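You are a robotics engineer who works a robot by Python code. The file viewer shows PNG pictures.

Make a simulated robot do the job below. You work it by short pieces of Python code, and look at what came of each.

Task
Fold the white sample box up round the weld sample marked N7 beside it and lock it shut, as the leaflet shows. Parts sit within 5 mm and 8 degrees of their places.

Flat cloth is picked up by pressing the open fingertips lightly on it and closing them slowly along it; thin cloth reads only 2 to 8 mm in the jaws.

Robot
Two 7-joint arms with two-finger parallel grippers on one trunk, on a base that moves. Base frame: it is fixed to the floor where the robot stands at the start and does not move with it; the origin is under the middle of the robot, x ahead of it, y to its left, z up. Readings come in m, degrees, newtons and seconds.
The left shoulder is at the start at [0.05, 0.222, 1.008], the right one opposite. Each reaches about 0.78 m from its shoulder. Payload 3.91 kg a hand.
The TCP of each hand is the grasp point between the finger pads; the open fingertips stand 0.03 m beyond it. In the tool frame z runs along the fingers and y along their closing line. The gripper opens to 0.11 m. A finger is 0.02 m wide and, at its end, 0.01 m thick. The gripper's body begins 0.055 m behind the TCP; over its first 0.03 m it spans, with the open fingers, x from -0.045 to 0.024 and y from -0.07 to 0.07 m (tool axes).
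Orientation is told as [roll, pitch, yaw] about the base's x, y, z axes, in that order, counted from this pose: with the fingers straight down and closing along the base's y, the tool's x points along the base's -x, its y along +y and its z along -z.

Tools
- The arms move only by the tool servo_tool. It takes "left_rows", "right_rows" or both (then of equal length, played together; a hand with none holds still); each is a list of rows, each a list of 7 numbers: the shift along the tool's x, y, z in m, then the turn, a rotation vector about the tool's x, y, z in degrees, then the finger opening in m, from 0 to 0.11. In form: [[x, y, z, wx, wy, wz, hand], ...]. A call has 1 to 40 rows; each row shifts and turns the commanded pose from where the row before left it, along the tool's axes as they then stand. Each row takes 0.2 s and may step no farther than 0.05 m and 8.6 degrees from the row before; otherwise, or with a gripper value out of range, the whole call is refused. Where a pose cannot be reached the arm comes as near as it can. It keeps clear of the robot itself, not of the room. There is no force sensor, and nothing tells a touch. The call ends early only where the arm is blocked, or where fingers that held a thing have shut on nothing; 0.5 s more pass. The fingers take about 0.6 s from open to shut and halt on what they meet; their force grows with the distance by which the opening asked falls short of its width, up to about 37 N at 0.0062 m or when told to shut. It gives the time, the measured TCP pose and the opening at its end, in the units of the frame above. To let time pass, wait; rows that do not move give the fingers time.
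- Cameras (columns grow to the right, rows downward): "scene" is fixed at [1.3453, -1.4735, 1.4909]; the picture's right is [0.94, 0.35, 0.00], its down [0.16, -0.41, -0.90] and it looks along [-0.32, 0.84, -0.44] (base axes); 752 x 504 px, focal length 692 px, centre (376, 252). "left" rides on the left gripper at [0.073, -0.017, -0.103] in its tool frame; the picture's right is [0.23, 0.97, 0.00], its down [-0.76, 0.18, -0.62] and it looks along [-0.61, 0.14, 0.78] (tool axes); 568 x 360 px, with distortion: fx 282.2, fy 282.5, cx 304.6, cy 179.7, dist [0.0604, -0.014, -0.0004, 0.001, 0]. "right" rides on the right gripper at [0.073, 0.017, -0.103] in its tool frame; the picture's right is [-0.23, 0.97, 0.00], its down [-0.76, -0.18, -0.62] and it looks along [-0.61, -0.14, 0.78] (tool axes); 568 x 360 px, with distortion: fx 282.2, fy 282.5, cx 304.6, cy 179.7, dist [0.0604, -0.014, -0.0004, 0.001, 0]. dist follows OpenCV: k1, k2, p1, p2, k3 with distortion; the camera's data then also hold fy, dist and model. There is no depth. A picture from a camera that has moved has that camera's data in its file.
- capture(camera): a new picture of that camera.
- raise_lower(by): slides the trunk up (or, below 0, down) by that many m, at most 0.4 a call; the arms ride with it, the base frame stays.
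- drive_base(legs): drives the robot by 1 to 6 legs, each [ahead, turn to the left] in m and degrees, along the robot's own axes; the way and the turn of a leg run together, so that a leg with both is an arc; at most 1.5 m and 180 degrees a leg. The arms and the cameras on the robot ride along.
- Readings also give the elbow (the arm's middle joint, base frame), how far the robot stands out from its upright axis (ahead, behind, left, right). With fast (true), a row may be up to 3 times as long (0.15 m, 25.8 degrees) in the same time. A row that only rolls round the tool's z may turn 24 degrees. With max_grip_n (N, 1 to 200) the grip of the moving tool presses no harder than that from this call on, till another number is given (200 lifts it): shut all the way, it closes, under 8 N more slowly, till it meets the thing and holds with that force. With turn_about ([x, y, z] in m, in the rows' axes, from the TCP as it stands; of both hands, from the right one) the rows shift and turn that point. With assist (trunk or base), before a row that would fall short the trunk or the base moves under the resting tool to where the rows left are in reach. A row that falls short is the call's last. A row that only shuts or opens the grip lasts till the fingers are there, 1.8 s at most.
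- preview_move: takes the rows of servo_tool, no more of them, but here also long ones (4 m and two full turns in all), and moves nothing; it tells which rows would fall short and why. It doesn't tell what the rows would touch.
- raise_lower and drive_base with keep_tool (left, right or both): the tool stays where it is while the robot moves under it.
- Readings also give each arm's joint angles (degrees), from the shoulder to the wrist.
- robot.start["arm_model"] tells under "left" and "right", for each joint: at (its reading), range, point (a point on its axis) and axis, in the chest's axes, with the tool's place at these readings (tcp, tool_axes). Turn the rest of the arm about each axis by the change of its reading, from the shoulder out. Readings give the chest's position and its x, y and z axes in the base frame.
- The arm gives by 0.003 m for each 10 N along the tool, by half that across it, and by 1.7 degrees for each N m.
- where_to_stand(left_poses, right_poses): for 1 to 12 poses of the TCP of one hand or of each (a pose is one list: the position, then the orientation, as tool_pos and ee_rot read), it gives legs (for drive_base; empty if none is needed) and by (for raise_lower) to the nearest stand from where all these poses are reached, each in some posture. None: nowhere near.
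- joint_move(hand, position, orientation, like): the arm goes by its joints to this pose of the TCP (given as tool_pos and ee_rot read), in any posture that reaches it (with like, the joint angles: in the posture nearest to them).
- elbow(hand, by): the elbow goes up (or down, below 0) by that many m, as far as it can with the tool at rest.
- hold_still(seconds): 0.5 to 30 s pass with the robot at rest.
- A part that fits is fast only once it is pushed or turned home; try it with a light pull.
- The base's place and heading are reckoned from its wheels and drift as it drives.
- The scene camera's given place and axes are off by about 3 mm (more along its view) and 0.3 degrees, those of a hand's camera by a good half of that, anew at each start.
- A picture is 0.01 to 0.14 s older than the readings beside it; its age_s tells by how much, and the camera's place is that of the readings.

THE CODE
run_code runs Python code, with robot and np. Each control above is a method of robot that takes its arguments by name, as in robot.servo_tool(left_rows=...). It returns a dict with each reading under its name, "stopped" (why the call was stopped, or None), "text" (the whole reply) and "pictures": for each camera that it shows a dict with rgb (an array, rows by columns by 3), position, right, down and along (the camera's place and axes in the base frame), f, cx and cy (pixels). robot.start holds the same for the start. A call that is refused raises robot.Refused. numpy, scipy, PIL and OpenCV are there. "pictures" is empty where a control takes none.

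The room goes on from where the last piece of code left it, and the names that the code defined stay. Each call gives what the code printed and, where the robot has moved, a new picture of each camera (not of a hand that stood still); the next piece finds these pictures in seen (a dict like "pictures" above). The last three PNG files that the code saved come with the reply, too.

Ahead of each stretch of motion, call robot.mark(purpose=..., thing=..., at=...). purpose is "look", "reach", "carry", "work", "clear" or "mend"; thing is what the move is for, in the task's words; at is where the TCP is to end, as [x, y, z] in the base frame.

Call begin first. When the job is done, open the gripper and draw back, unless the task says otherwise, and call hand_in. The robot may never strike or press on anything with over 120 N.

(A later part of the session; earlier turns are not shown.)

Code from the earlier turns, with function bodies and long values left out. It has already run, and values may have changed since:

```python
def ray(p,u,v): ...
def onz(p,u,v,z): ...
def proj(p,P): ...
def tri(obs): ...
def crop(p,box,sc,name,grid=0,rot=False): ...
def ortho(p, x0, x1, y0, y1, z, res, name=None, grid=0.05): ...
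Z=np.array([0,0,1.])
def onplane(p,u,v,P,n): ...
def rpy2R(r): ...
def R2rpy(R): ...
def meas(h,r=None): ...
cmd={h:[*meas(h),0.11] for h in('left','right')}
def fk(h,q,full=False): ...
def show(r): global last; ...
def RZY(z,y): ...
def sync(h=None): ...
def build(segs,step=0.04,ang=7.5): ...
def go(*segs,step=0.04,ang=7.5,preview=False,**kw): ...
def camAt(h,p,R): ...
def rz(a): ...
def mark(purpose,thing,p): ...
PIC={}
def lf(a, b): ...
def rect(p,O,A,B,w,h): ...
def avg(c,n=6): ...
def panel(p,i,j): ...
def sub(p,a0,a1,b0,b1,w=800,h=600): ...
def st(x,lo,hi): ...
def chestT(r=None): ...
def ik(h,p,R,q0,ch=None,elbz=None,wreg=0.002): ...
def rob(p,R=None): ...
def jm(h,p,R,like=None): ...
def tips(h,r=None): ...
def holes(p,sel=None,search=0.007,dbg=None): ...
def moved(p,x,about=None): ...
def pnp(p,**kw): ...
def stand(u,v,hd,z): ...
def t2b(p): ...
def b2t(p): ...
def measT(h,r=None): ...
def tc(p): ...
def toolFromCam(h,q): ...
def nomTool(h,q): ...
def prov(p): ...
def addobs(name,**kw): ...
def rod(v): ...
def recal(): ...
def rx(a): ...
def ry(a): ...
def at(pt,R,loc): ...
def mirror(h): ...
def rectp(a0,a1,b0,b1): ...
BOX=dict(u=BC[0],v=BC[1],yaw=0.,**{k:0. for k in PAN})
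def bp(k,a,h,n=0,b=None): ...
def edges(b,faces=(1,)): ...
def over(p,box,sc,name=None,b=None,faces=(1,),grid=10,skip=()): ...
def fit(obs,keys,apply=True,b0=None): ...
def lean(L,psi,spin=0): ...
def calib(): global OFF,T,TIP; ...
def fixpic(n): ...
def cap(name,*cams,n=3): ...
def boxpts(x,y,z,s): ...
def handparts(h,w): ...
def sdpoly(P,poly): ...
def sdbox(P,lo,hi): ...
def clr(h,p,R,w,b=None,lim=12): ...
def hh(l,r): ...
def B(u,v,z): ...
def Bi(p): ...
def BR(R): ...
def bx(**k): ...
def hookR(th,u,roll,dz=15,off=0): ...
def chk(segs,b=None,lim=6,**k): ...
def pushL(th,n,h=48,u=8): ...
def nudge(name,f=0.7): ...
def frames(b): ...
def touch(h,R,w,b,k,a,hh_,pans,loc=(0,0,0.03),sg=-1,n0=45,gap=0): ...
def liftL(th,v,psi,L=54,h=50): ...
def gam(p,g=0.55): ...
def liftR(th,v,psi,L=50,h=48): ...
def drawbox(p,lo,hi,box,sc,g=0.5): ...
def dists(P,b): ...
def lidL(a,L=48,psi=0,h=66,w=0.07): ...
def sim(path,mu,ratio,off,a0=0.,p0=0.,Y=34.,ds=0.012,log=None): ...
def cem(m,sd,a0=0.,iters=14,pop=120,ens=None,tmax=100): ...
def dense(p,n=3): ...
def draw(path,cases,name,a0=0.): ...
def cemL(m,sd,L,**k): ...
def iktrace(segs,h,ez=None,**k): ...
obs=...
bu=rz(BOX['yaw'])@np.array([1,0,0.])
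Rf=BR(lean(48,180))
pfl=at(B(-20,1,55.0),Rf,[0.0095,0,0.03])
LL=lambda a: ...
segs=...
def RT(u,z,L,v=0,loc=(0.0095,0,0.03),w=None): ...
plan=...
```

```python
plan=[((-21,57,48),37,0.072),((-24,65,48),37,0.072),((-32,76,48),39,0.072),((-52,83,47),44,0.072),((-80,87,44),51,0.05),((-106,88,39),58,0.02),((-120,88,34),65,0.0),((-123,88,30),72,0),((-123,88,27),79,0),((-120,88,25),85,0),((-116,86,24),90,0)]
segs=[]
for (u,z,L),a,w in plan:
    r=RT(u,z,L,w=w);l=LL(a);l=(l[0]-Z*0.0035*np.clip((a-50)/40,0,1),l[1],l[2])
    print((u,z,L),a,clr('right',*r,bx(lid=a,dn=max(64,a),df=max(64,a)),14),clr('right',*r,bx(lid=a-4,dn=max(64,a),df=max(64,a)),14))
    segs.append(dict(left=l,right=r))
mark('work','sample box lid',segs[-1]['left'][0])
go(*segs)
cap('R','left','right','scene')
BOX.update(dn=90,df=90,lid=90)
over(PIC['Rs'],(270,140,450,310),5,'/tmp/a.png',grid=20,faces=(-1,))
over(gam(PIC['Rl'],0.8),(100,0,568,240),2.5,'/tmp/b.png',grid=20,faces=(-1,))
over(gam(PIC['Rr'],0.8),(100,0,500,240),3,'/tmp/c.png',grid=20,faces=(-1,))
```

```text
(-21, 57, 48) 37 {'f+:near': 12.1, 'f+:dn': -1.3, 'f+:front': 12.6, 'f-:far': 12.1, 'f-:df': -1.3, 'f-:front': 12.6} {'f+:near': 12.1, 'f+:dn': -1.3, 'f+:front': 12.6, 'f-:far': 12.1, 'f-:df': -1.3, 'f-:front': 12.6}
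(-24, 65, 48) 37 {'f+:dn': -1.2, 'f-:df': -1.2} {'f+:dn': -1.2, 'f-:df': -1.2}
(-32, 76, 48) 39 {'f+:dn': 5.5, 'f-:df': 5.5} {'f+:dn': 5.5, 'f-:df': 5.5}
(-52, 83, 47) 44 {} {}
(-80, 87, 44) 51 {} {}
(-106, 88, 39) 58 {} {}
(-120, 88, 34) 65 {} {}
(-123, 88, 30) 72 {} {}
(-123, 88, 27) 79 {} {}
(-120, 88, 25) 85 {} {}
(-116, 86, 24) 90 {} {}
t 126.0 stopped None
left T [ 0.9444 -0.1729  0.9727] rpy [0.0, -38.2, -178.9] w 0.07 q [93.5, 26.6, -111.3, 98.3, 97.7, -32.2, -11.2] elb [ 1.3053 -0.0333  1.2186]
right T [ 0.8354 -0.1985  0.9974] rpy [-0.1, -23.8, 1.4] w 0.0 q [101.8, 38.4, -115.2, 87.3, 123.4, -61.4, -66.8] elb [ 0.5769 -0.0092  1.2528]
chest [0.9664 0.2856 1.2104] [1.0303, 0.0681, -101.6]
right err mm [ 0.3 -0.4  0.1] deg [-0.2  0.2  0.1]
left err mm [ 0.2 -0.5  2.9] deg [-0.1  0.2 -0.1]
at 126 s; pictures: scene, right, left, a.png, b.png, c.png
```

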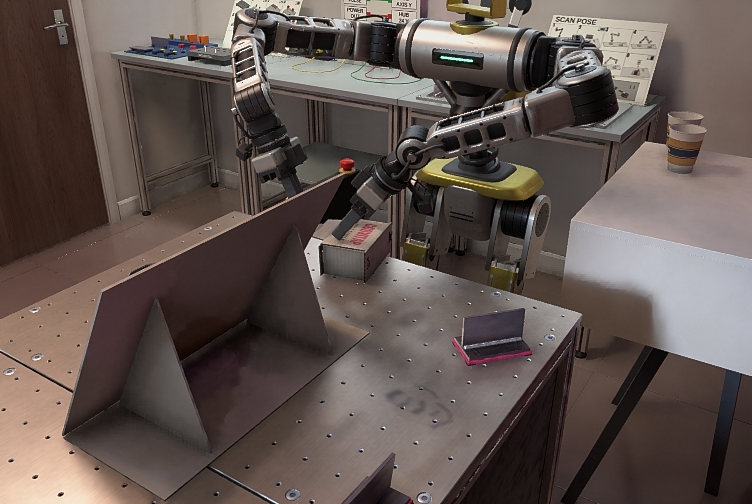

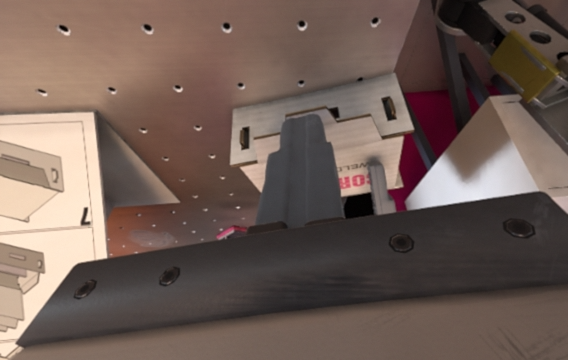

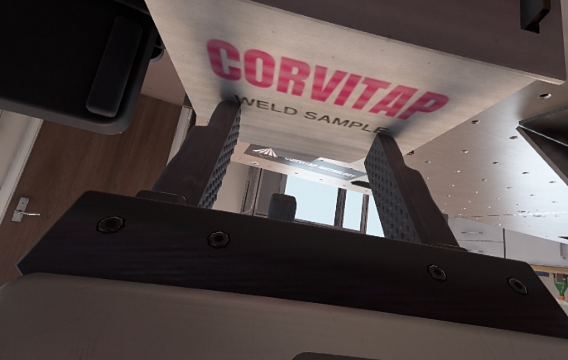

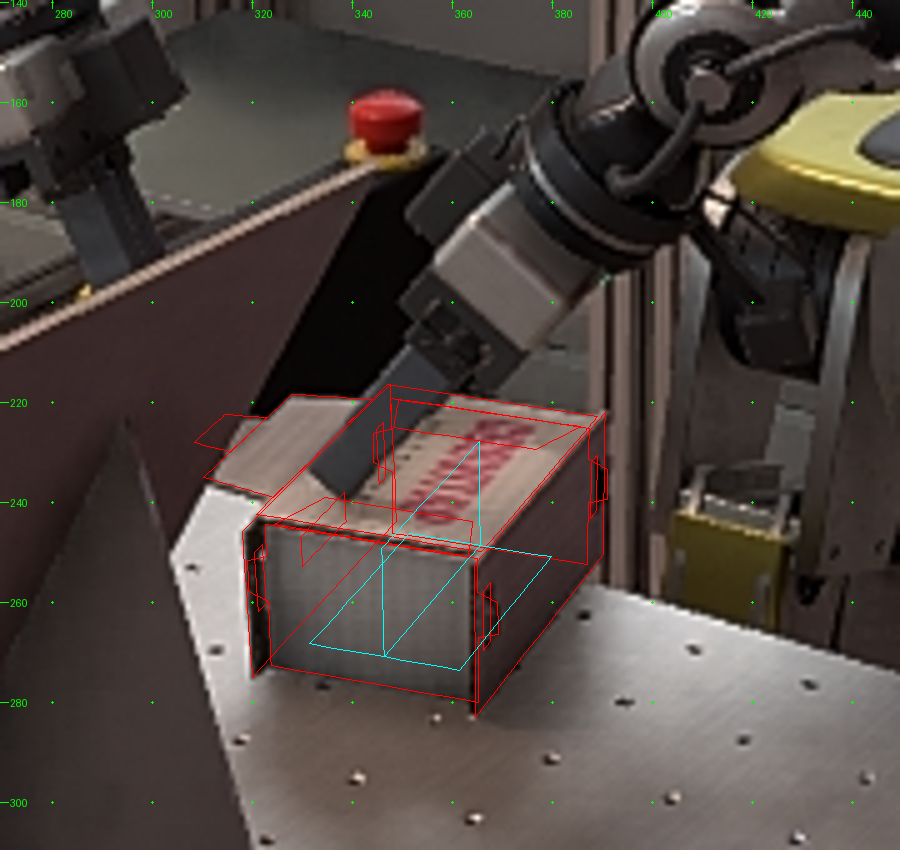

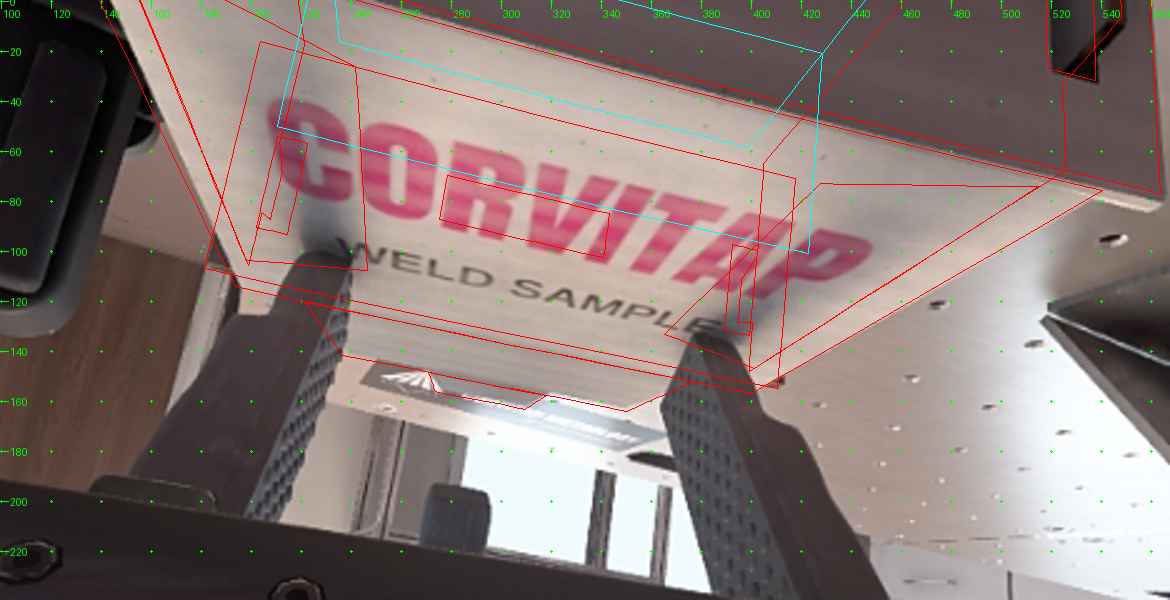

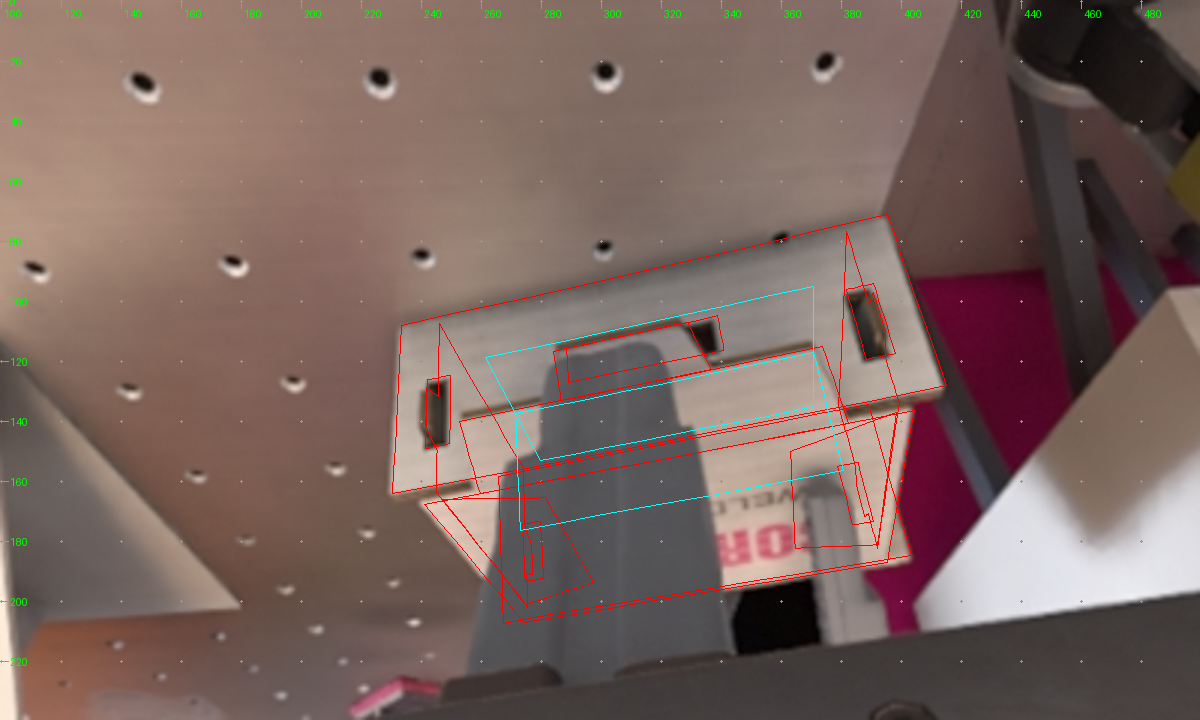

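```python
r_=PIC['Rr']
crop(gam(r_,0.8),(220,60,430,210),5.5,'/tmp/a.png',grid=10)
for k,a,h,n in [('lid',63,88,-1.3),('lid',-63,88,-1.3),('tuck',41,31.5,-1.3),('tuck',-41,31.5,-1.3),('tongue',14,16.5,-1.3),('tongue',-14,16.5,-1.3)]:
    print(k,a,proj(r_,bp(k,a,h,n)).round(1),Bi(bp(k,a,h,n)))
cases=[(0.3,2.5),(0.5,2.8),(0.8,2.8),(0.4,4),(0.4,1.8)]
path=[(40,-8,18),(40,0,18),(33,38,18),(25,32,32),(18,24,42),(14,21,45)]
draw(path,cases,'/tmp/b.png')
```

```text
lid 63 [[241.  167.6]] [-43.8 -63.   64. ]
lid -63 [[404.3 136.3]] [-43.8  63.   64. ]
tuck 41 [[252.6 139.9]] [-75.3 -41.   64.1]
tuck -41 [[373.8 115. ]] [-75.3  41.   64.1]
tongue 14 [[284.1 116.5]] [-91.8 -14.   64.1]
tongue -14 [[328.7 106.9]] [-91.8  14.   64.1]
at 126 s; pictures: a.png, b.png
```

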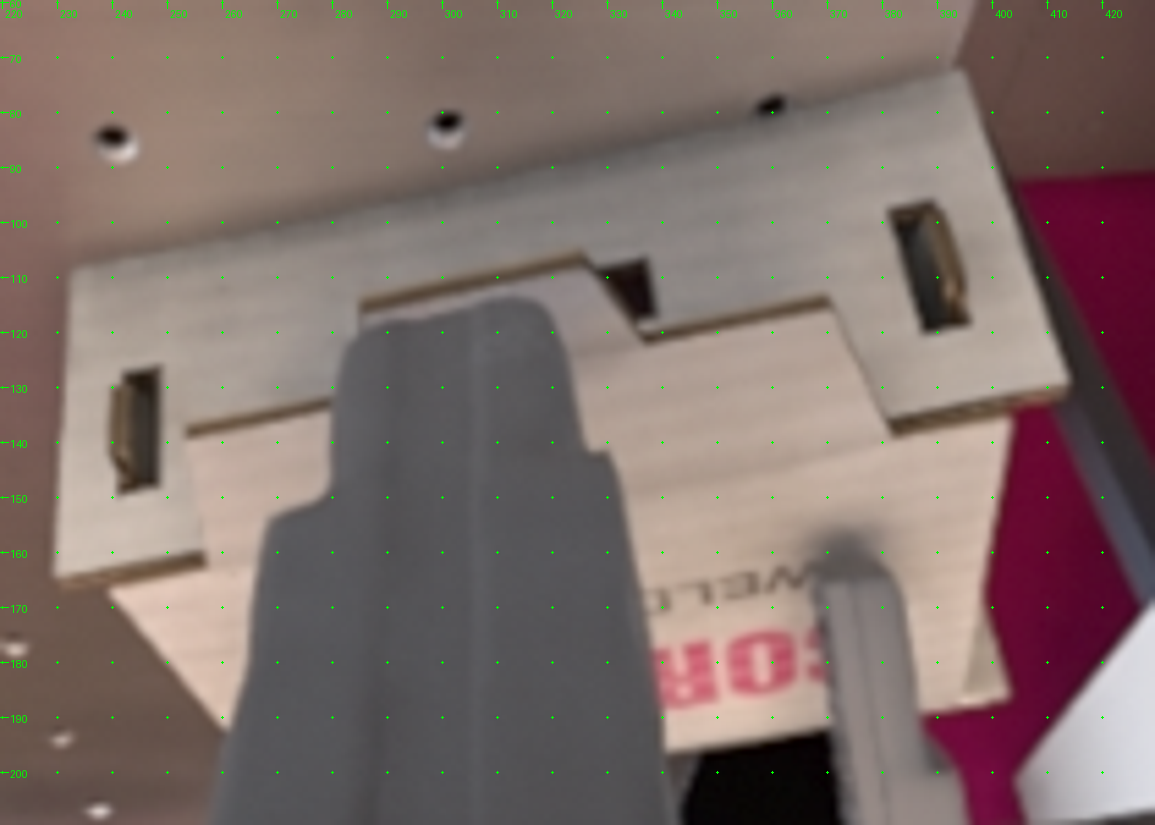

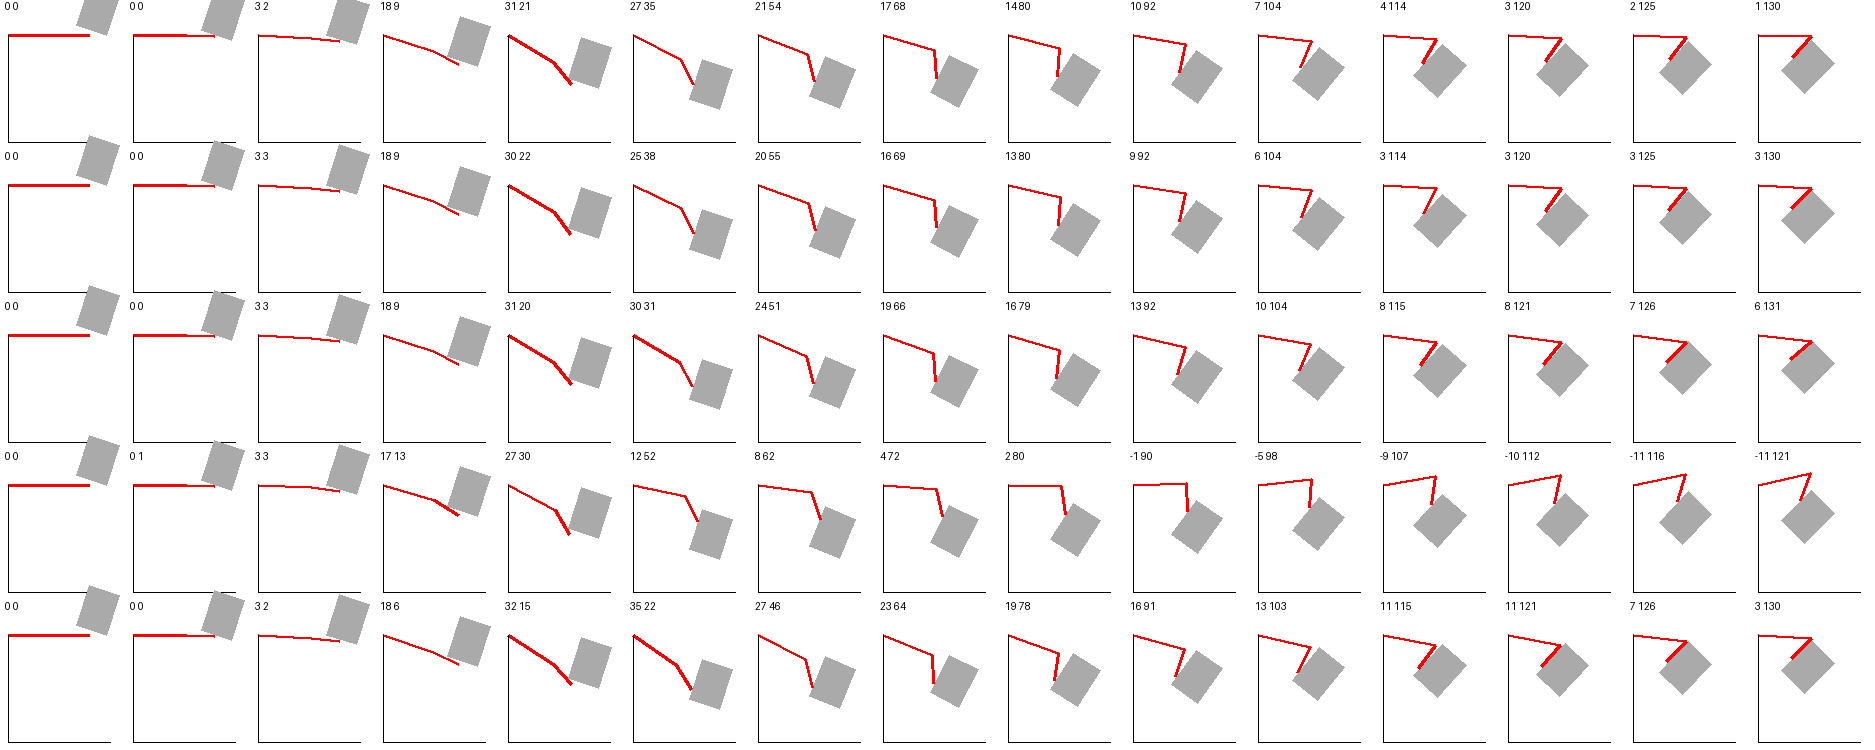

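```python
crop(r_,(0,105,120,300),5,'/tmp/a.png',rot=True)
HU,HZ=-44.5,62.7
def TP(o,d,L,v=-0.5): return RT(HU-o,HZ-d,L,v=v,loc=(-0.0095,0,0.03),w=0.0)
segs=[dict(right=TP(*x),step=s) for x,s in [((52,-18,20),0.02),((41,-7,18),0.01),((39.5,0,18),0.007),((33,38,18),0.007),((25,32,32),0.005),((18,24,42),0.005),((14,21,45),0.003)]]
chk(segs,bx(tuck=10,tongue=90),8)
iktrace(segs,'right')
```

```text
5 {'right': {'f+:tongue': 6.9, 'f-:tongue': 6.9}} 57.7
6 {'right': {'f+:tongue': 6.9, 'f-:tongue': 6.9}} 58.4
7 {'right': {'f+:tongue': 6.9, 'f-:tongue': 6.9}} 59.2
8 {'right': {'f+:tongue': 7.3, 'f-:tongue': 7.3}} 58.8
11 {'right': {'f+:tongue': 6.0, 'f-:tongue': 6.0}} 58.5
12 {'right': {'f+:tongue': 2.6, 'f-:tongue': 2.6}} 57.3
13 {'right': {'f+:tuck': 6.0, 'f+:tongue': -0.7, 'f-:tuck': 6.0, 'f-:tongue': -0.7}} 54.4
14 {'right': {'f+:tuck': 2.8, 'f+:tongue': -1.2, 'f-:tuck': 2.8, 'f-:tongue': -1.2}} 50.4
15 {'right': {'f+:tuck': 1.0, 'f+:tongue': -1.2, 'f-:tuck': 1.0, 'f-:tongue': -1.2}} 48.3
16 {'right': {'f+:tuck': -0.7, 'f+:tongue': -1.2, 'f-:tuck': -0.7, 'f-:tongue': -1.2}} 46.3
right [-115.7   -0.5  105.6] [ 101.4   36.3 -115.9   87.7  119.2  -61.1  -62.8] 0.0 [ 0.585 -0.014  1.252]
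right [-109.7   -0.5  100.5] [ 100.8   35.2 -115.8   88.   117.6  -60.8  -61. ] 0.0 [ 0.589 -0.018  1.25 ]
right [-103.8   -0.5   95.3] [ 100.2   34.2 -115.6   88.2  116.   -60.5  -59.2] 0.0 [ 0.594 -0.021  1.248]
right [-103.1   -0.5   91.8] [  99.8   34.  -115.7   88.1  115.8  -60.1  -59.2] 0.0 [ 0.595 -0.021  1.246]
right [-102.3   -0.5   88.3] [  99.4   33.9 -115.8   88.   115.5  -59.7  -59.2] 0.0 [ 0.596 -0.022  1.245]
right [-101.2   -0.5   82. ] [  98.7   33.6 -115.9   87.8  115.1  -59.1  -59.2] 0.0 [ 0.597 -0.023  1.241]
right [-100.1   -0.5   75.6] [  97.9   33.3 -116.1   87.5  114.7  -58.5  -59.1] 0.0 [ 0.598 -0.024  1.238]
right [-99.1  -0.5  69.3] [  97.2   33.  -116.3   87.2  114.3  -57.8  -59.2] 0.0 [ 0.6   -0.026  1.235]
right [-98.   -0.5  63. ] [  96.4   32.6 -116.4   86.9  114.   -57.2  -59.2] 0.0 [ 0.601 -0.027  1.231]
right [-96.9  -0.5  56.6] [  95.7   32.3 -116.6   86.5  113.6  -56.6  -59.2] 0.0 [ 0.603 -0.028  1.228]
right [-95.8  -0.5  50.3] [  94.9   32.  -116.8   86.2  113.2  -55.9  -59.3] 0.0 [ 0.604 -0.029  1.225]
right [-94.6  -0.5  50.7] [  91.5   34.9 -113.1   84.8  118.1  -55.2  -65.8] 0.0 [ 0.591 -0.022  1.21 ]
right [-93.5  -0.5  51.1] [  87.6   37.2 -109.2   83.   123.4  -55.2  -72.6] 0.0 [ 0.581 -0.015  1.194]
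right [-91.5  -0.5  52.9] [  84.7   38.5 -106.2   81.6  127.3  -55.7  -77.2] 0.0 [ 0.576 -0.011  1.183]
right [-89.6  -0.5  54.6] [  81.8   39.4 -103.3   80.   131.3  -56.5  -81.7] 0.0 [ 0.573 -0.007  1.172]
right [-88.   -0.5  55.4] [  80.3   39.6 -101.4   79.6  131.7  -57.1  -82.5] 0.0 [ 0.572 -0.005  1.166]
right [-86.4  -0.5  56.2] [ 78.8  39.8 -99.6  79.2 132.1 -57.7 -83.3] 0.0 [ 0.571 -0.003  1.161]
at 126 s; pictures: a.png
```

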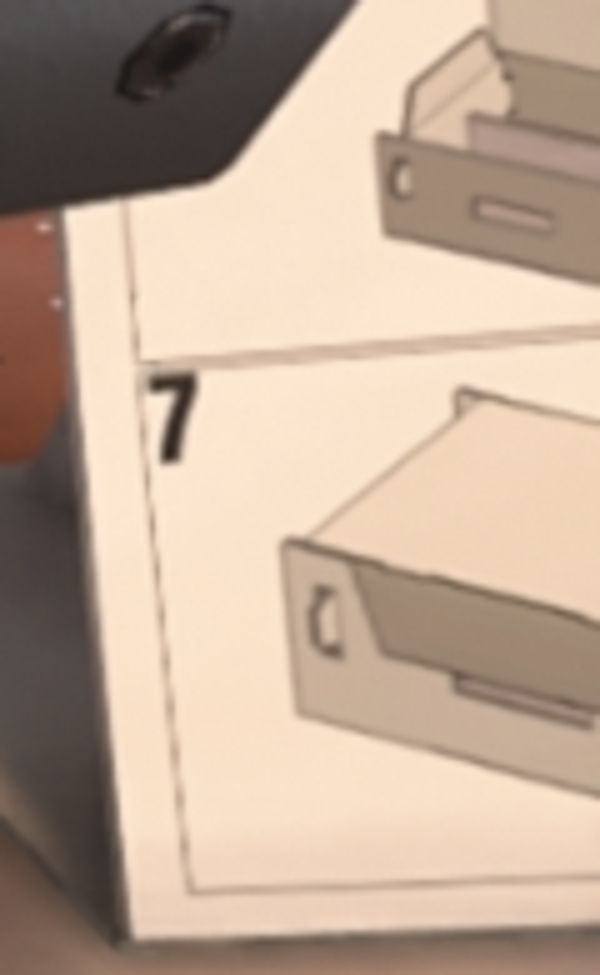

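```python
mark('work','sample box lock tongue',segs[3]['right'][0])
go(*segs[:4])
def view3(nm,b=None,rb=(200,40,440,220)):
    cap(nm,'left','right','scene')
    over(PIC[nm+'s'],(285,190,405,295),8,'/tmp/a.png',grid=10,faces=(-1,),b=b,skip=('s','dn','df','near','back'))
    over(gam(PIC[nm+'l'],0.9),(200,90,420,230),5,'/tmp/b.png',grid=10,faces=(-1,),b=b,skip=('s','dn','df','near','far','back'))
    over(gam(PIC[nm+'r'],0.8),rb,5,'/tmp/c.png',grid=10,faces=(-1,),b=b,skip=('s','dn','df','near','far','back'))
view3('S',bx(tuck=22,tongue=40))
```

```text
t 128.6 stopped None
left T [ 0.9443 -0.1729  0.9727] rpy [0.0, -38.1, -178.9] w 0.07 q [93.8, 26.8, -111.1, 98.4, 97.9, -32.5, -11.2] elb [ 1.3077 -0.0355  1.2188]
right T [ 0.8567 -0.1946  0.9306] rpy [0.0, -18.3, 1.3] w 0.0 q [97.5, 31.3, -120.2, 86.1, 116.7, -54.2, -61.0] elb [ 0.6069 -0.0302  1.2325]
chest [0.9669 0.2851 1.2082] [1.0302, 0.0681, -101.6]
right err mm [-1.6 -1.4  0.3] deg [ 0.  -0.3  0.1]
at 129 s; pictures: scene, right, a.png, b.png, c.png
```

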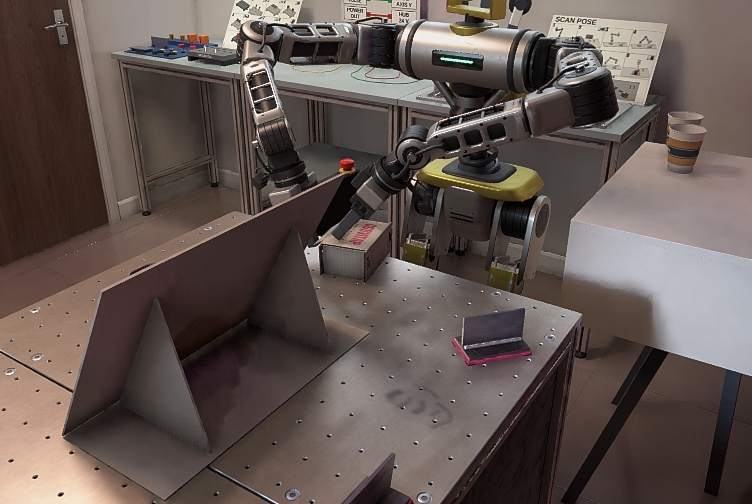

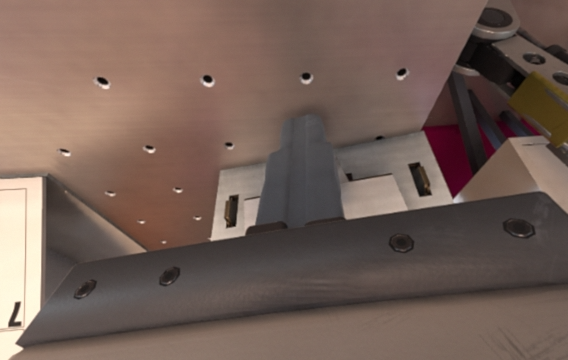

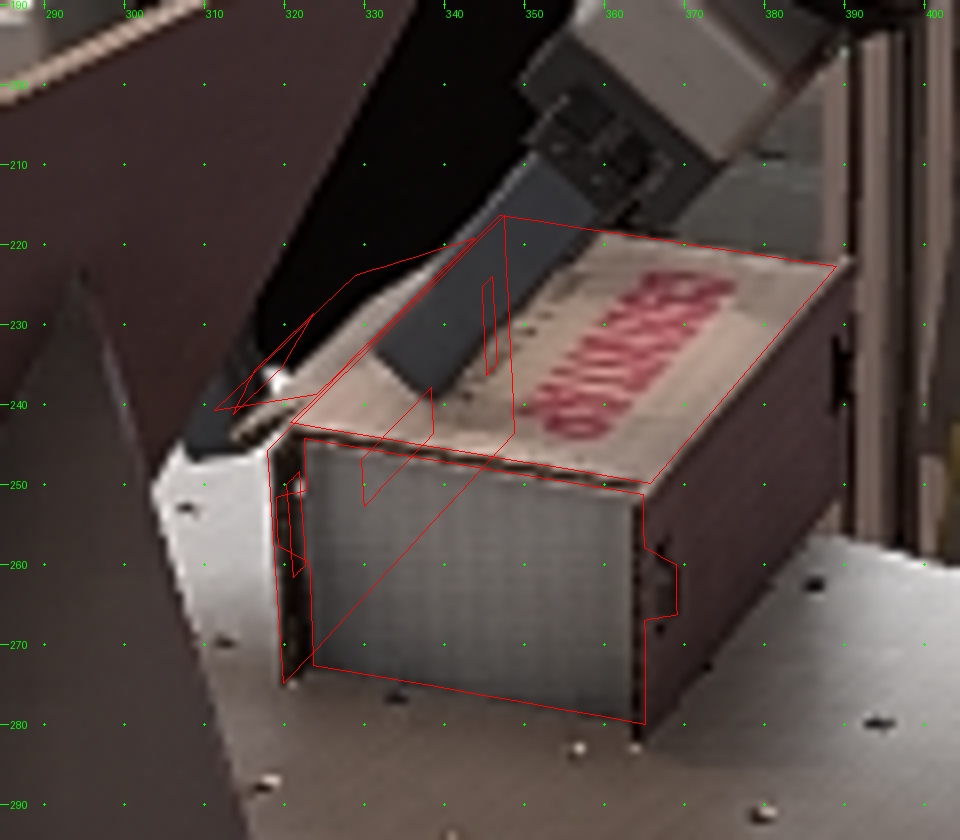

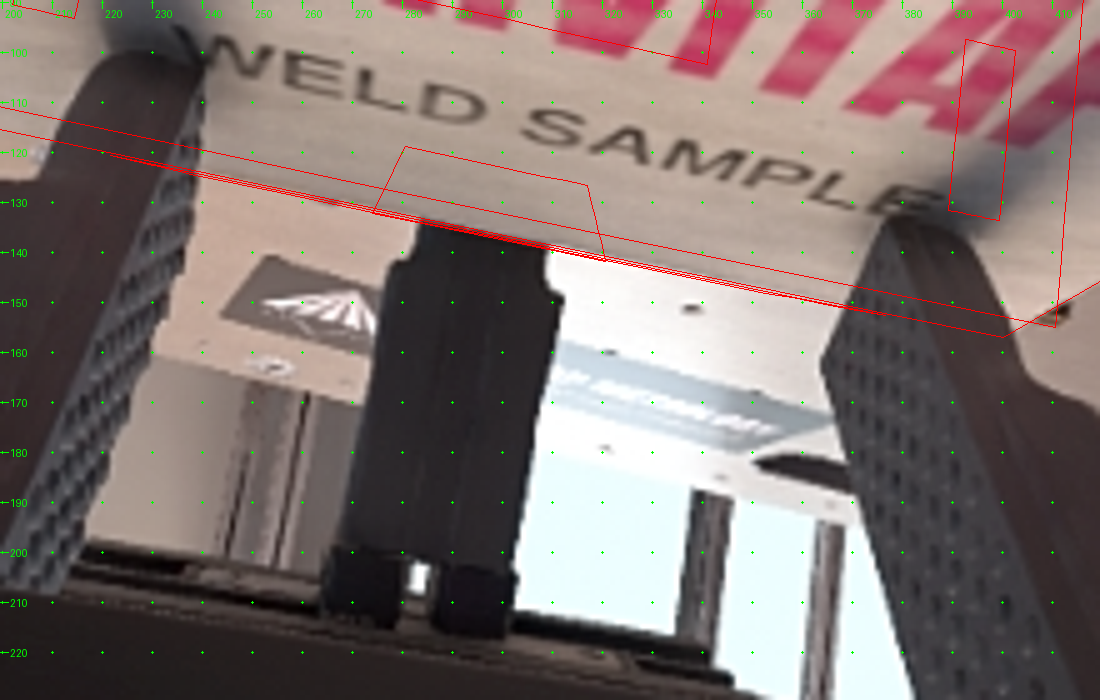

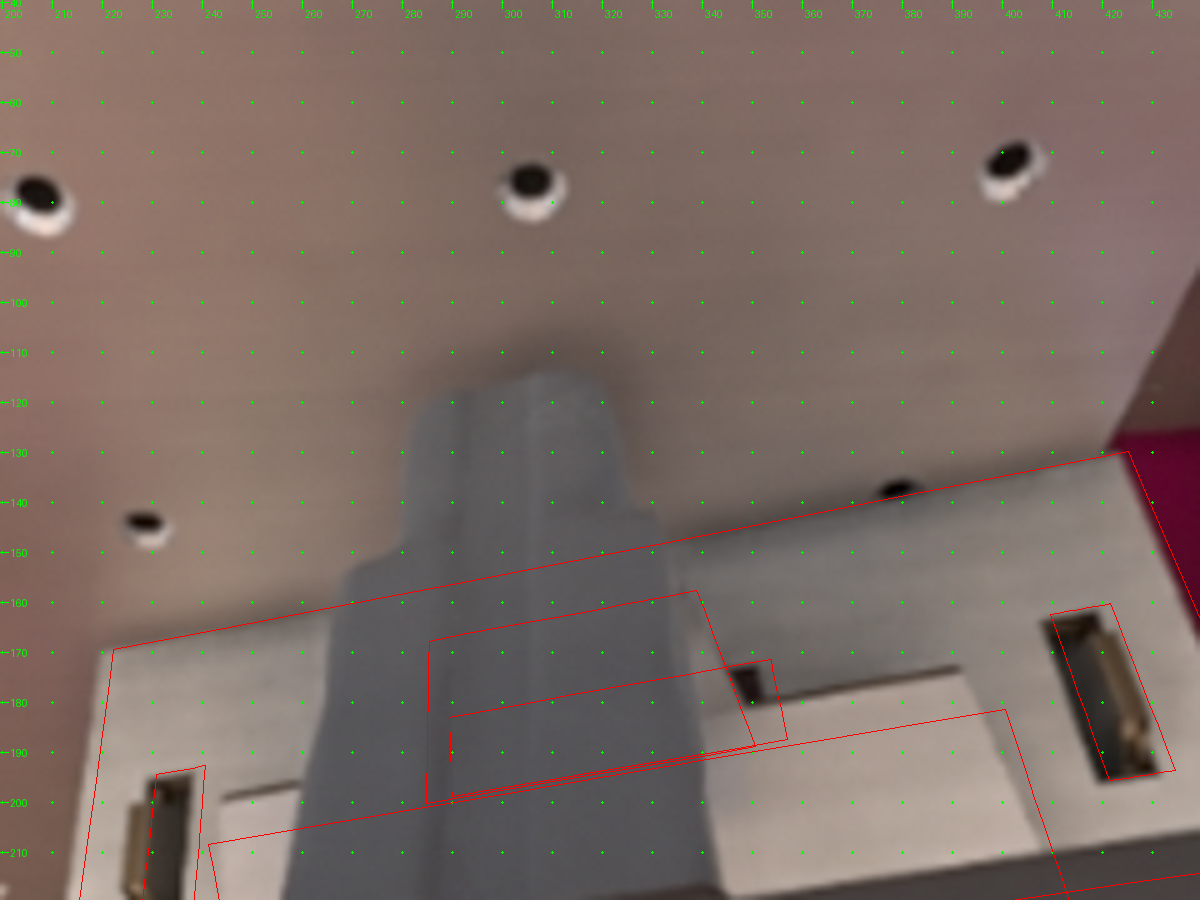

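```python
r_=PIC['Sr']
ob=[(r_,'front',55.2,23.3,-1.3,407.5,163.5),(r_,'front',55.2,47.3,-1.3,419.5,196.5),(r_,'front',-55.2,23.3,-1.3,238.3,194)]
b=fit(ob,['u','v'],apply=False)
b=fit([(r_,'tuck',40,31.5,-1.3,243.8,200),(r_,'tuck',-40,31.5,-1.3,392,174)],['tuck'],apply=False,b0=b)
p,R=measT('right');c=Bi(p+R@[-0.0095,0,0.03]);print('corner',HU-c[0],HZ-c[2])
for f in (10,20,25,30,35,40,50):
    bb={**b,'tongue':f};t=bp('tongue',0,16.5,-1.3,bb);print(f,(R.T@(t-p)*1000).round(1),proj(r_,bp('tongue',-14,16.5,-1.3,bb)).round(1),proj(r_,bp('tongue',-17,0,-1.3,bb)).round(1))
im=r_['rgb'].astype(float);q=dict(r_);q['rgb']=np.clip((im-50)*2.5,0,255).astype(np.uint8)
crop(q,(310,130,400,200),11,'/tmp/a.png',grid=10)
```

```text
{'u': 0.9523, 'v': -0.1718} res [-0.2 -0.2 -0.6 -0.   0.8 -0.6]
{'tuck': 37.7} res [ 0.9  0.2 -0.4  0.6]
corner 34.8 37.6
10 [-11.    0.2  22.5] [[335.5 152.4]] [[346.7 182.2]]
20 [-12.4   0.2  24.9] [[335.5 152.2]] [[346.7 181.9]]
25 [-13.3   0.2  25.9] [[335.6 152.4]] [[346.7 181.8]]
30 [-14.3   0.2  27. ] [[335.8 152.9]] [[346.7 181.7]]
35 [-15.3   0.2  27.9] [[335.9 153.5]] [[346.6 181.5]]
40 [-16.5   0.2  28.7] [[336.1 154.4]] [[346.6 181.4]]
50 [-18.9   0.2  30.1] [[336.6 156.6]] [[346.5 181. ]]
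at 129 s; pictures: a.png
```

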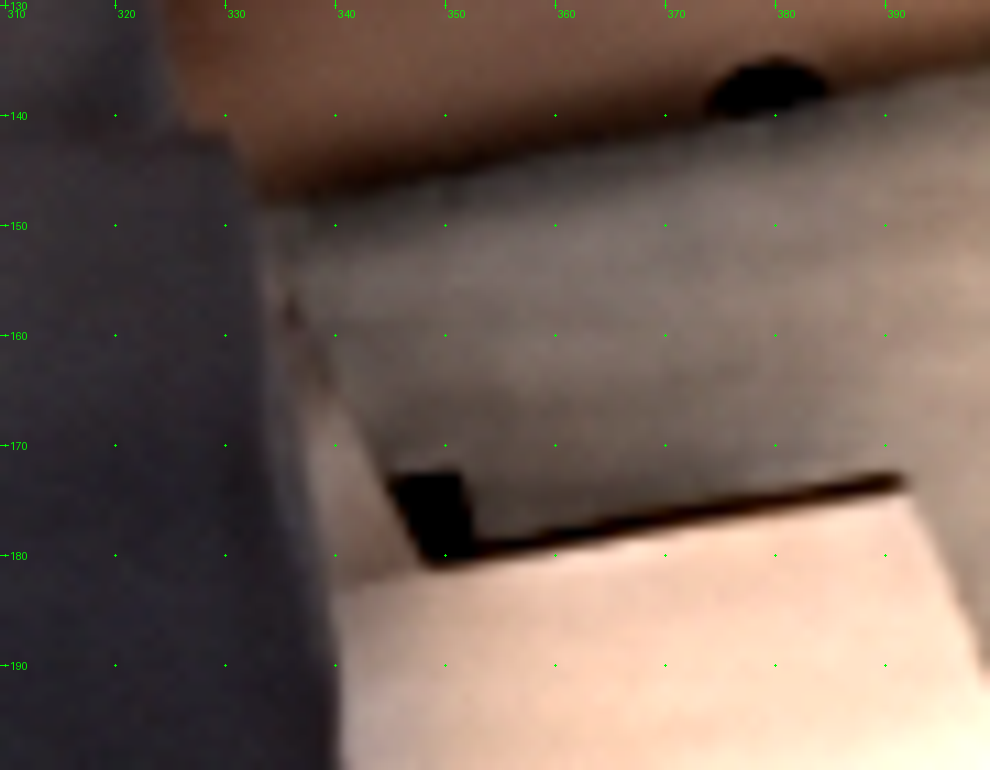

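```python
s_=PIC['Ss']
print(proj(s_,bp('tuck',40,31.5,-1.3,b)),proj(s_,bp('lid',63,88,-1.3,b)),proj(s_,bp('front',-71,60,-1.3,b)))
crop(s_,(298,225,335,258),26,'/tmp/a.png',grid=5)
mu=np.array([0.3,0.6,0.3,0.6,0.3,0.6,0.3,0.6,1.0]);ra=np.array([1,1,1.4,1.4,2,2,2.8,2.8,2.8])
pre=[(41,-7,18),(41,0,18),(34.8,37.6,18)]
for nm,post in dict(A=[(25,32,32),(18,24,42),(14,21,45)],B=[(30,36,32),(24,31,42),(18,25,45),(13,22,46)],C=[(31,36,36),(26,32,46),(18,25,48),(13,22,48)]).items():
    o=sim(pre+post,mu,ra,np.zeros((len(mu),2)),ds=0.02)
    print(nm)
    for k in range(1,len(o)): print((pre+post)[k+1],[tuple(int(x) for x in o[k,:2,j]) for j in range(len(mu))])
```

```text
[[313.6757 244.8016]] [[320.7708 242.6901]] [[317.9065 246.1135]]
A
(34.8, 37.6, 18) [(35, 12), (36, 11), (32, 17), (33, 16), (27, 25), (29, 23), (19, 36), (25, 30), (26, 28)]
(25, 32, 32) [(17, 78), (18, 78), (16, 79), (17, 79), (13, 80), (14, 80), (7, 81), (11, 81), (12, 80)]
(18, 24, 42) [(9, 115), (9, 115), (7, 115), (8, 115), (3, 114), (5, 115), (-3, 111), (1, 113), (3, 114)]
(14, 21, 45) [(3, 130), (4, 131), (3, 130), (4, 131), (1, 130), (3, 131), (-4, 127), (1, 130), (3, 130)]
B
(34.8, 37.6, 18) [(35, 12), (36, 11), (32, 17), (33, 16), (27, 25), (29, 23), (19, 36), (25, 30), (26, 28)]
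(30, 36, 32) [(27, 42), (28, 41), (26, 43), (26, 43), (22, 46), (24, 45), (10, 45), (21, 47), (22, 46)]
(24, 31, 42) [(17, 79), (17, 79), (16, 79), (16, 79), (3, 71), (14, 79), (0, 12), (11, 78), (12, 79)]
(18, 25, 45) [(11, 111), (11, 111), (9, 111), (10, 111), (-16, 35), (7, 111), (-8, 5), (3, 109), (5, 110)]
(13, 22, 46) [(4, 130), (5, 130), (4, 130), (5, 130), (-22, 29), (5, 130), (-13, 0), (4, 130), (5, 130)]
C
(34.8, 37.6, 18) [(35, 12), (36, 11), (32, 17), (33, 16), (27, 25), (29, 23), (19, 36), (25, 30), (26, 28)]
(31, 36, 36) [(30, 30), (30, 30), (28, 31), (29, 31), (22, 32), (27, 33), (0, 5), (22, 33), (25, 34)]
(26, 32, 46) [(19, 66), (20, 66), (17, 65), (19, 66), (0, 1), (17, 65), (0, 5), (10, 57), (15, 65)]
(18, 25, 48) [(11, 110), (11, 110), (-12, 36), (10, 110), (-3, -1), (7, 109), (-3, 1), (-3, 101), (5, 108)]
(13, 22, 48) [(7, 130), (8, 130), (-20, 32), (8, 130), (-9, -5), (7, 130), (-9, -4), (-5, 123), (6, 129)]
at 129 s; pictures: a.png
```

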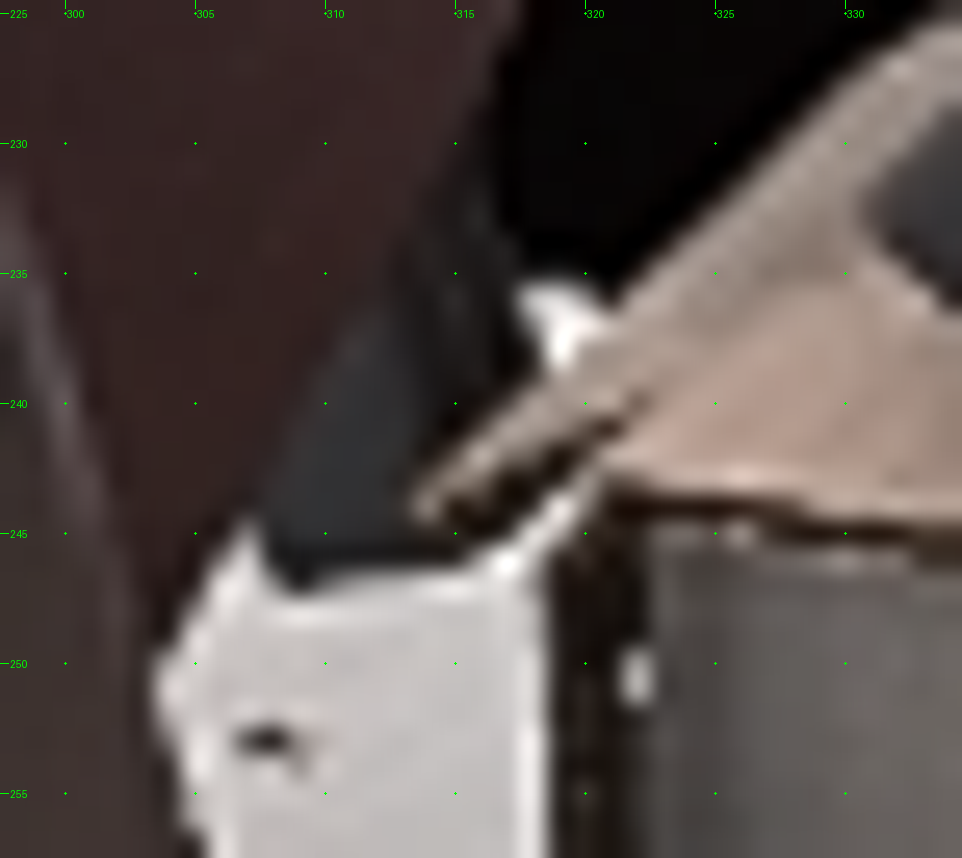

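```python
BOX.update(u=0.9519,v=-0.1713)
HU=-44.3
segs=[dict(right=TP(31.5,37,22,v=0.5),left=(cmd['left'][0]-0.002*Z,None,None),n=1),dict(right=TP(29,35.5,27,v=0.5),n=1),dict(right=TP(23.5,32,33,v=0.5),n=3)]
mark('work','sample box lock tongue',segs[-1]['right'][0])
go(*segs)
p,R=measT('right');c=Bi(p+R@[-0.0095,0,0.03]);print('corner',HU-c[0],HZ-c[2])
view3('T',bx(tuck=20,tongue=78))
```

```text
t 129.8 stopped None
left T [ 0.9444 -0.1728  0.9725] rpy [0.0, -38.3, -179.0] w 0.07 q [93.7, 26.8, -111.1, 98.5, 97.8, -32.3, -11.2] elb [ 1.3077 -0.0355  1.2188]
right T [ 0.8595 -0.1928  0.93  ] rpy [0.0, -32.9, 1.0] w 0.0 q [88.9, 37.2, -111.3, 82.9, 126.2, -54.1, -74.3] elb [ 0.5775 -0.0157  1.1957]
chest [0.9671 0.2851 1.2083] [1.0303, 0.0681, -101.6]
right err mm [-2.7 -0.8 -0.7] deg [-0.1  0.1 -0.2]
left err mm [ 0.1 -0.4  4.7] deg [-0.1  0.3 -0.2]
corner 26.299999999999997 32.7
at 130 s; pictures: scene, right, a.png, b.png, c.png
```

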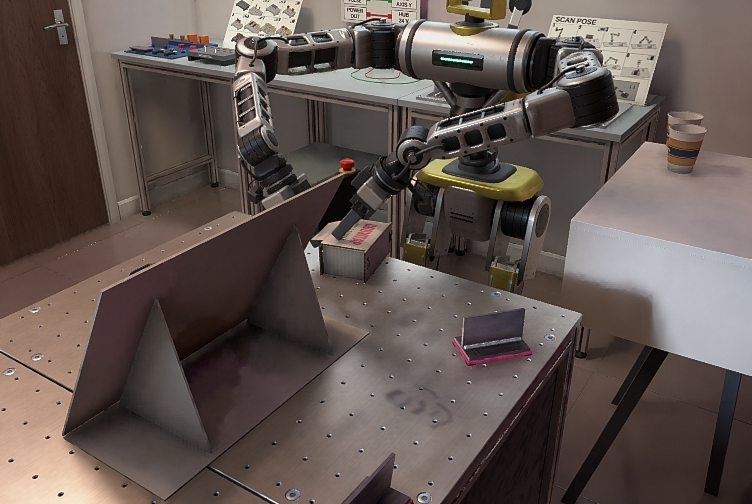

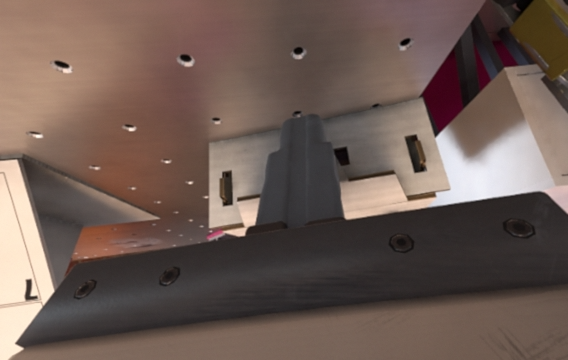

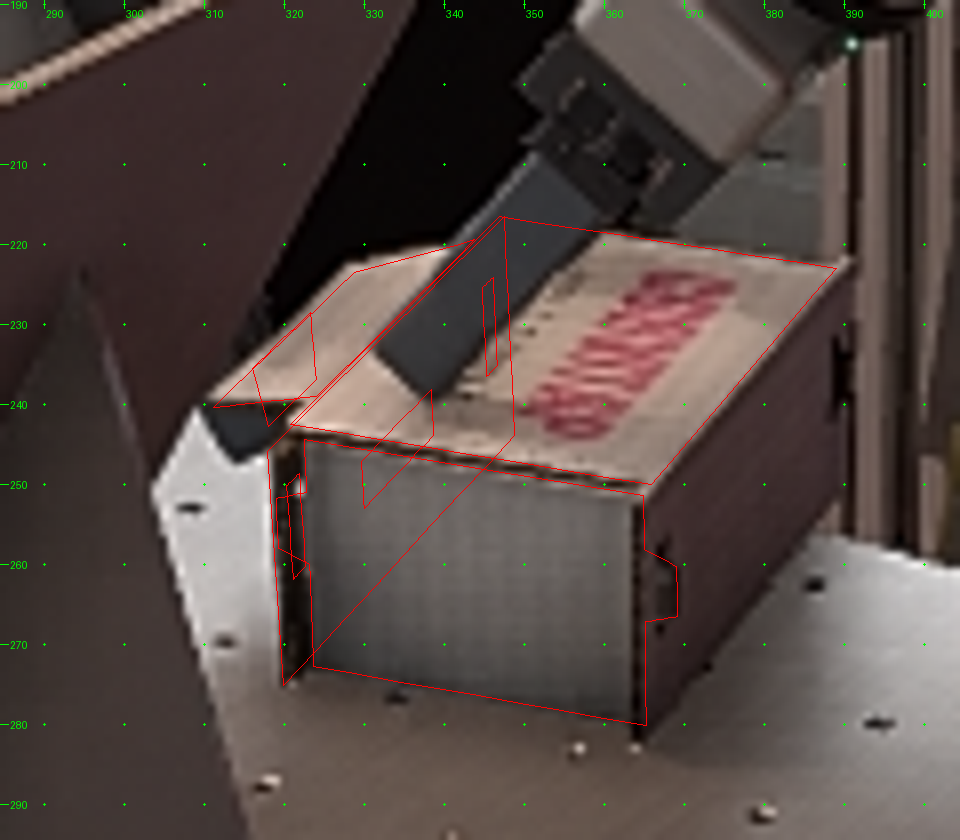

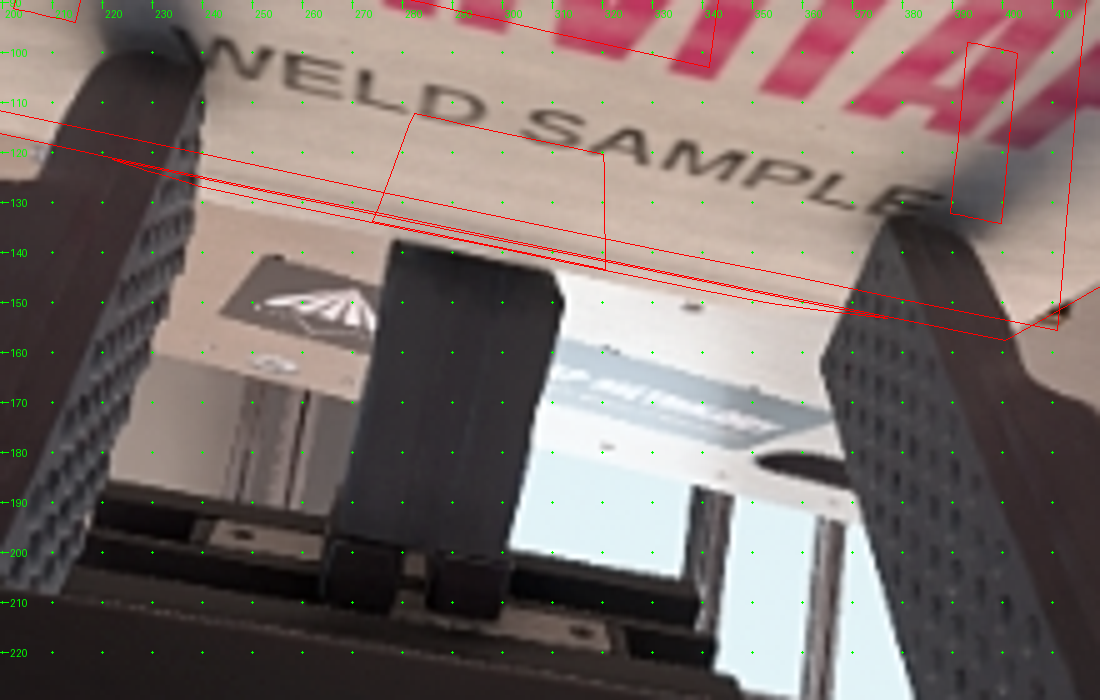

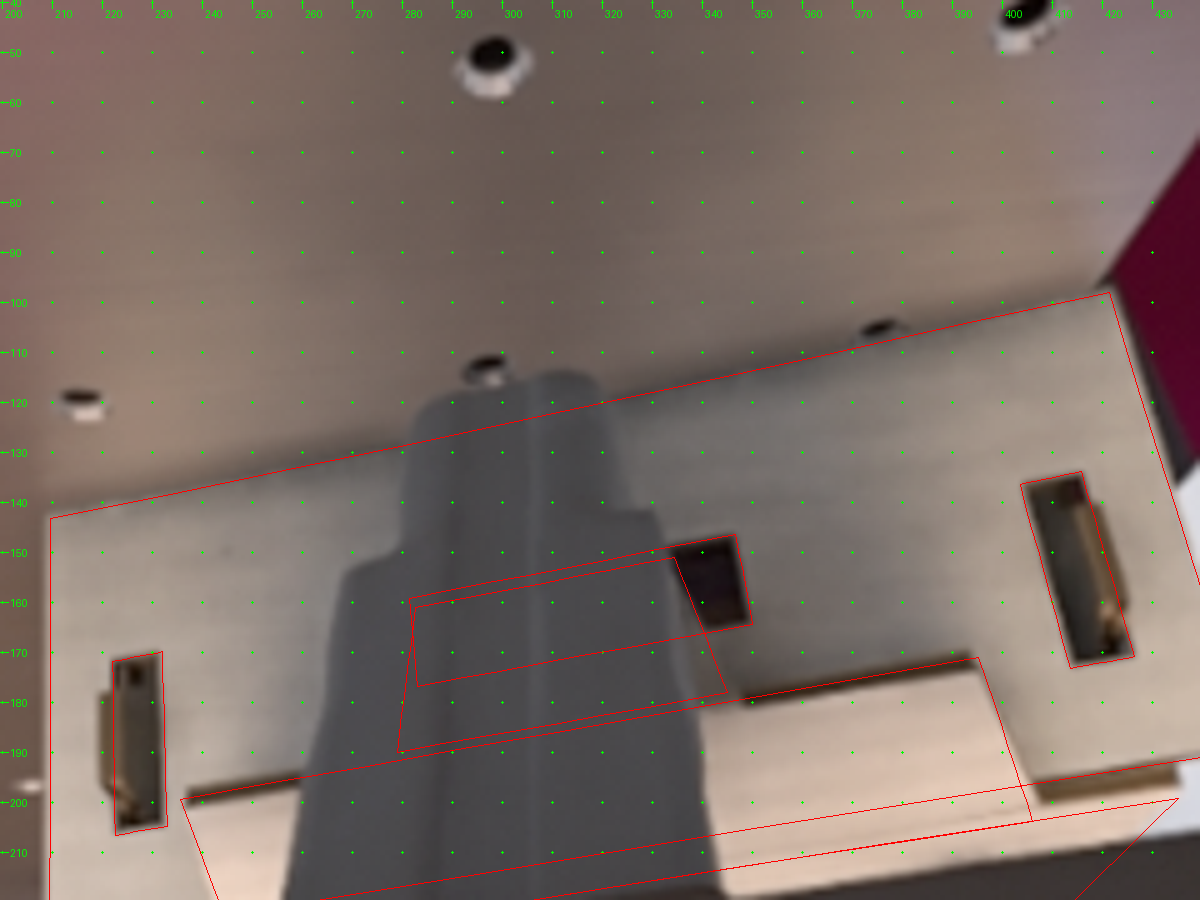

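```python
segs=[dict(right=TP(15.5,24,42,v=0.5),n=3),dict(right=TP(11,20.5,47,v=0.5),n=3)]
chk(segs,bx(tuck=3,tongue=135),12)
mark('work','sample box lock tongue',segs[-1]['right'][0])
go(*segs)
p,R=measT('right');c=Bi(p+R@[-0.0095,0,0.03]);print('corner',HU-c[0],HZ-c[2])
view3('U',bx(tuck=4,tongue=130))
```

```text
0 {'right': {'f+:tuck': 6.9, 'f+:tongue': 6.6, 'f-:tuck': 6.9, 'f-:tongue': 6.6}} 53.2
1 {'right': {'f+:tuck': 4.8, 'f+:tongue': 4.4, 'f-:tuck': 4.8, 'f-:tongue': 4.4}} 50.3
2 {'right': {'f+:tuck': 2.7, 'f+:tongue': 2.1, 'f-:tuck': 2.7, 'f-:tongue': 2.1}} 47.4
3 {'right': {'f+:tuck': 1.6, 'f+:tongue': 1.0, 'f-:tuck': 1.6, 'f-:tongue': 1.0}} 46.0
4 {'right': {'f+:front': 11.3, 'f+:tuck': 0.6, 'f+:tongue': -0.1, 'f-:front': 11.3, 'f-:tuck': 0.6, 'f-:tongue': -0.1}} 44.5
5 {'right': {'f+:front': 9.8, 'f+:tuck': -0.0, 'f+:tongue': -0.7, 'f-:front': 9.8, 'f-:tuck': -0.0, 'f-:tongue': -0.7}} 43.0
t 131.6 stopped None
left T [ 0.9443 -0.1728  0.9725] rpy [0.2, -38.3, -178.9] w 0.07 q [93.6, 26.8, -111.2, 98.5, 97.6, -32.2, -11.1] elb [ 1.3079 -0.0362  1.2202]
right T [ 0.8664 -0.1927  0.9357] rpy [-0.1, -46.9, 1.4] w 0.0 q [81.0, 39.6, -103.8, 78.4, 137.9, -56.3, -87.3] elb [ 0.5728 -0.007   1.1673]
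chest [0.9663 0.284  1.2106] [1.0302, 0.0681, -101.6]
right err mm [-3.9 -2.7 -0. ] deg [-0.1  0.1  0.1]
corner 15.400000000000006 20.6
at 132 s; pictures: scene, right, a.png, b.png, c.png
```

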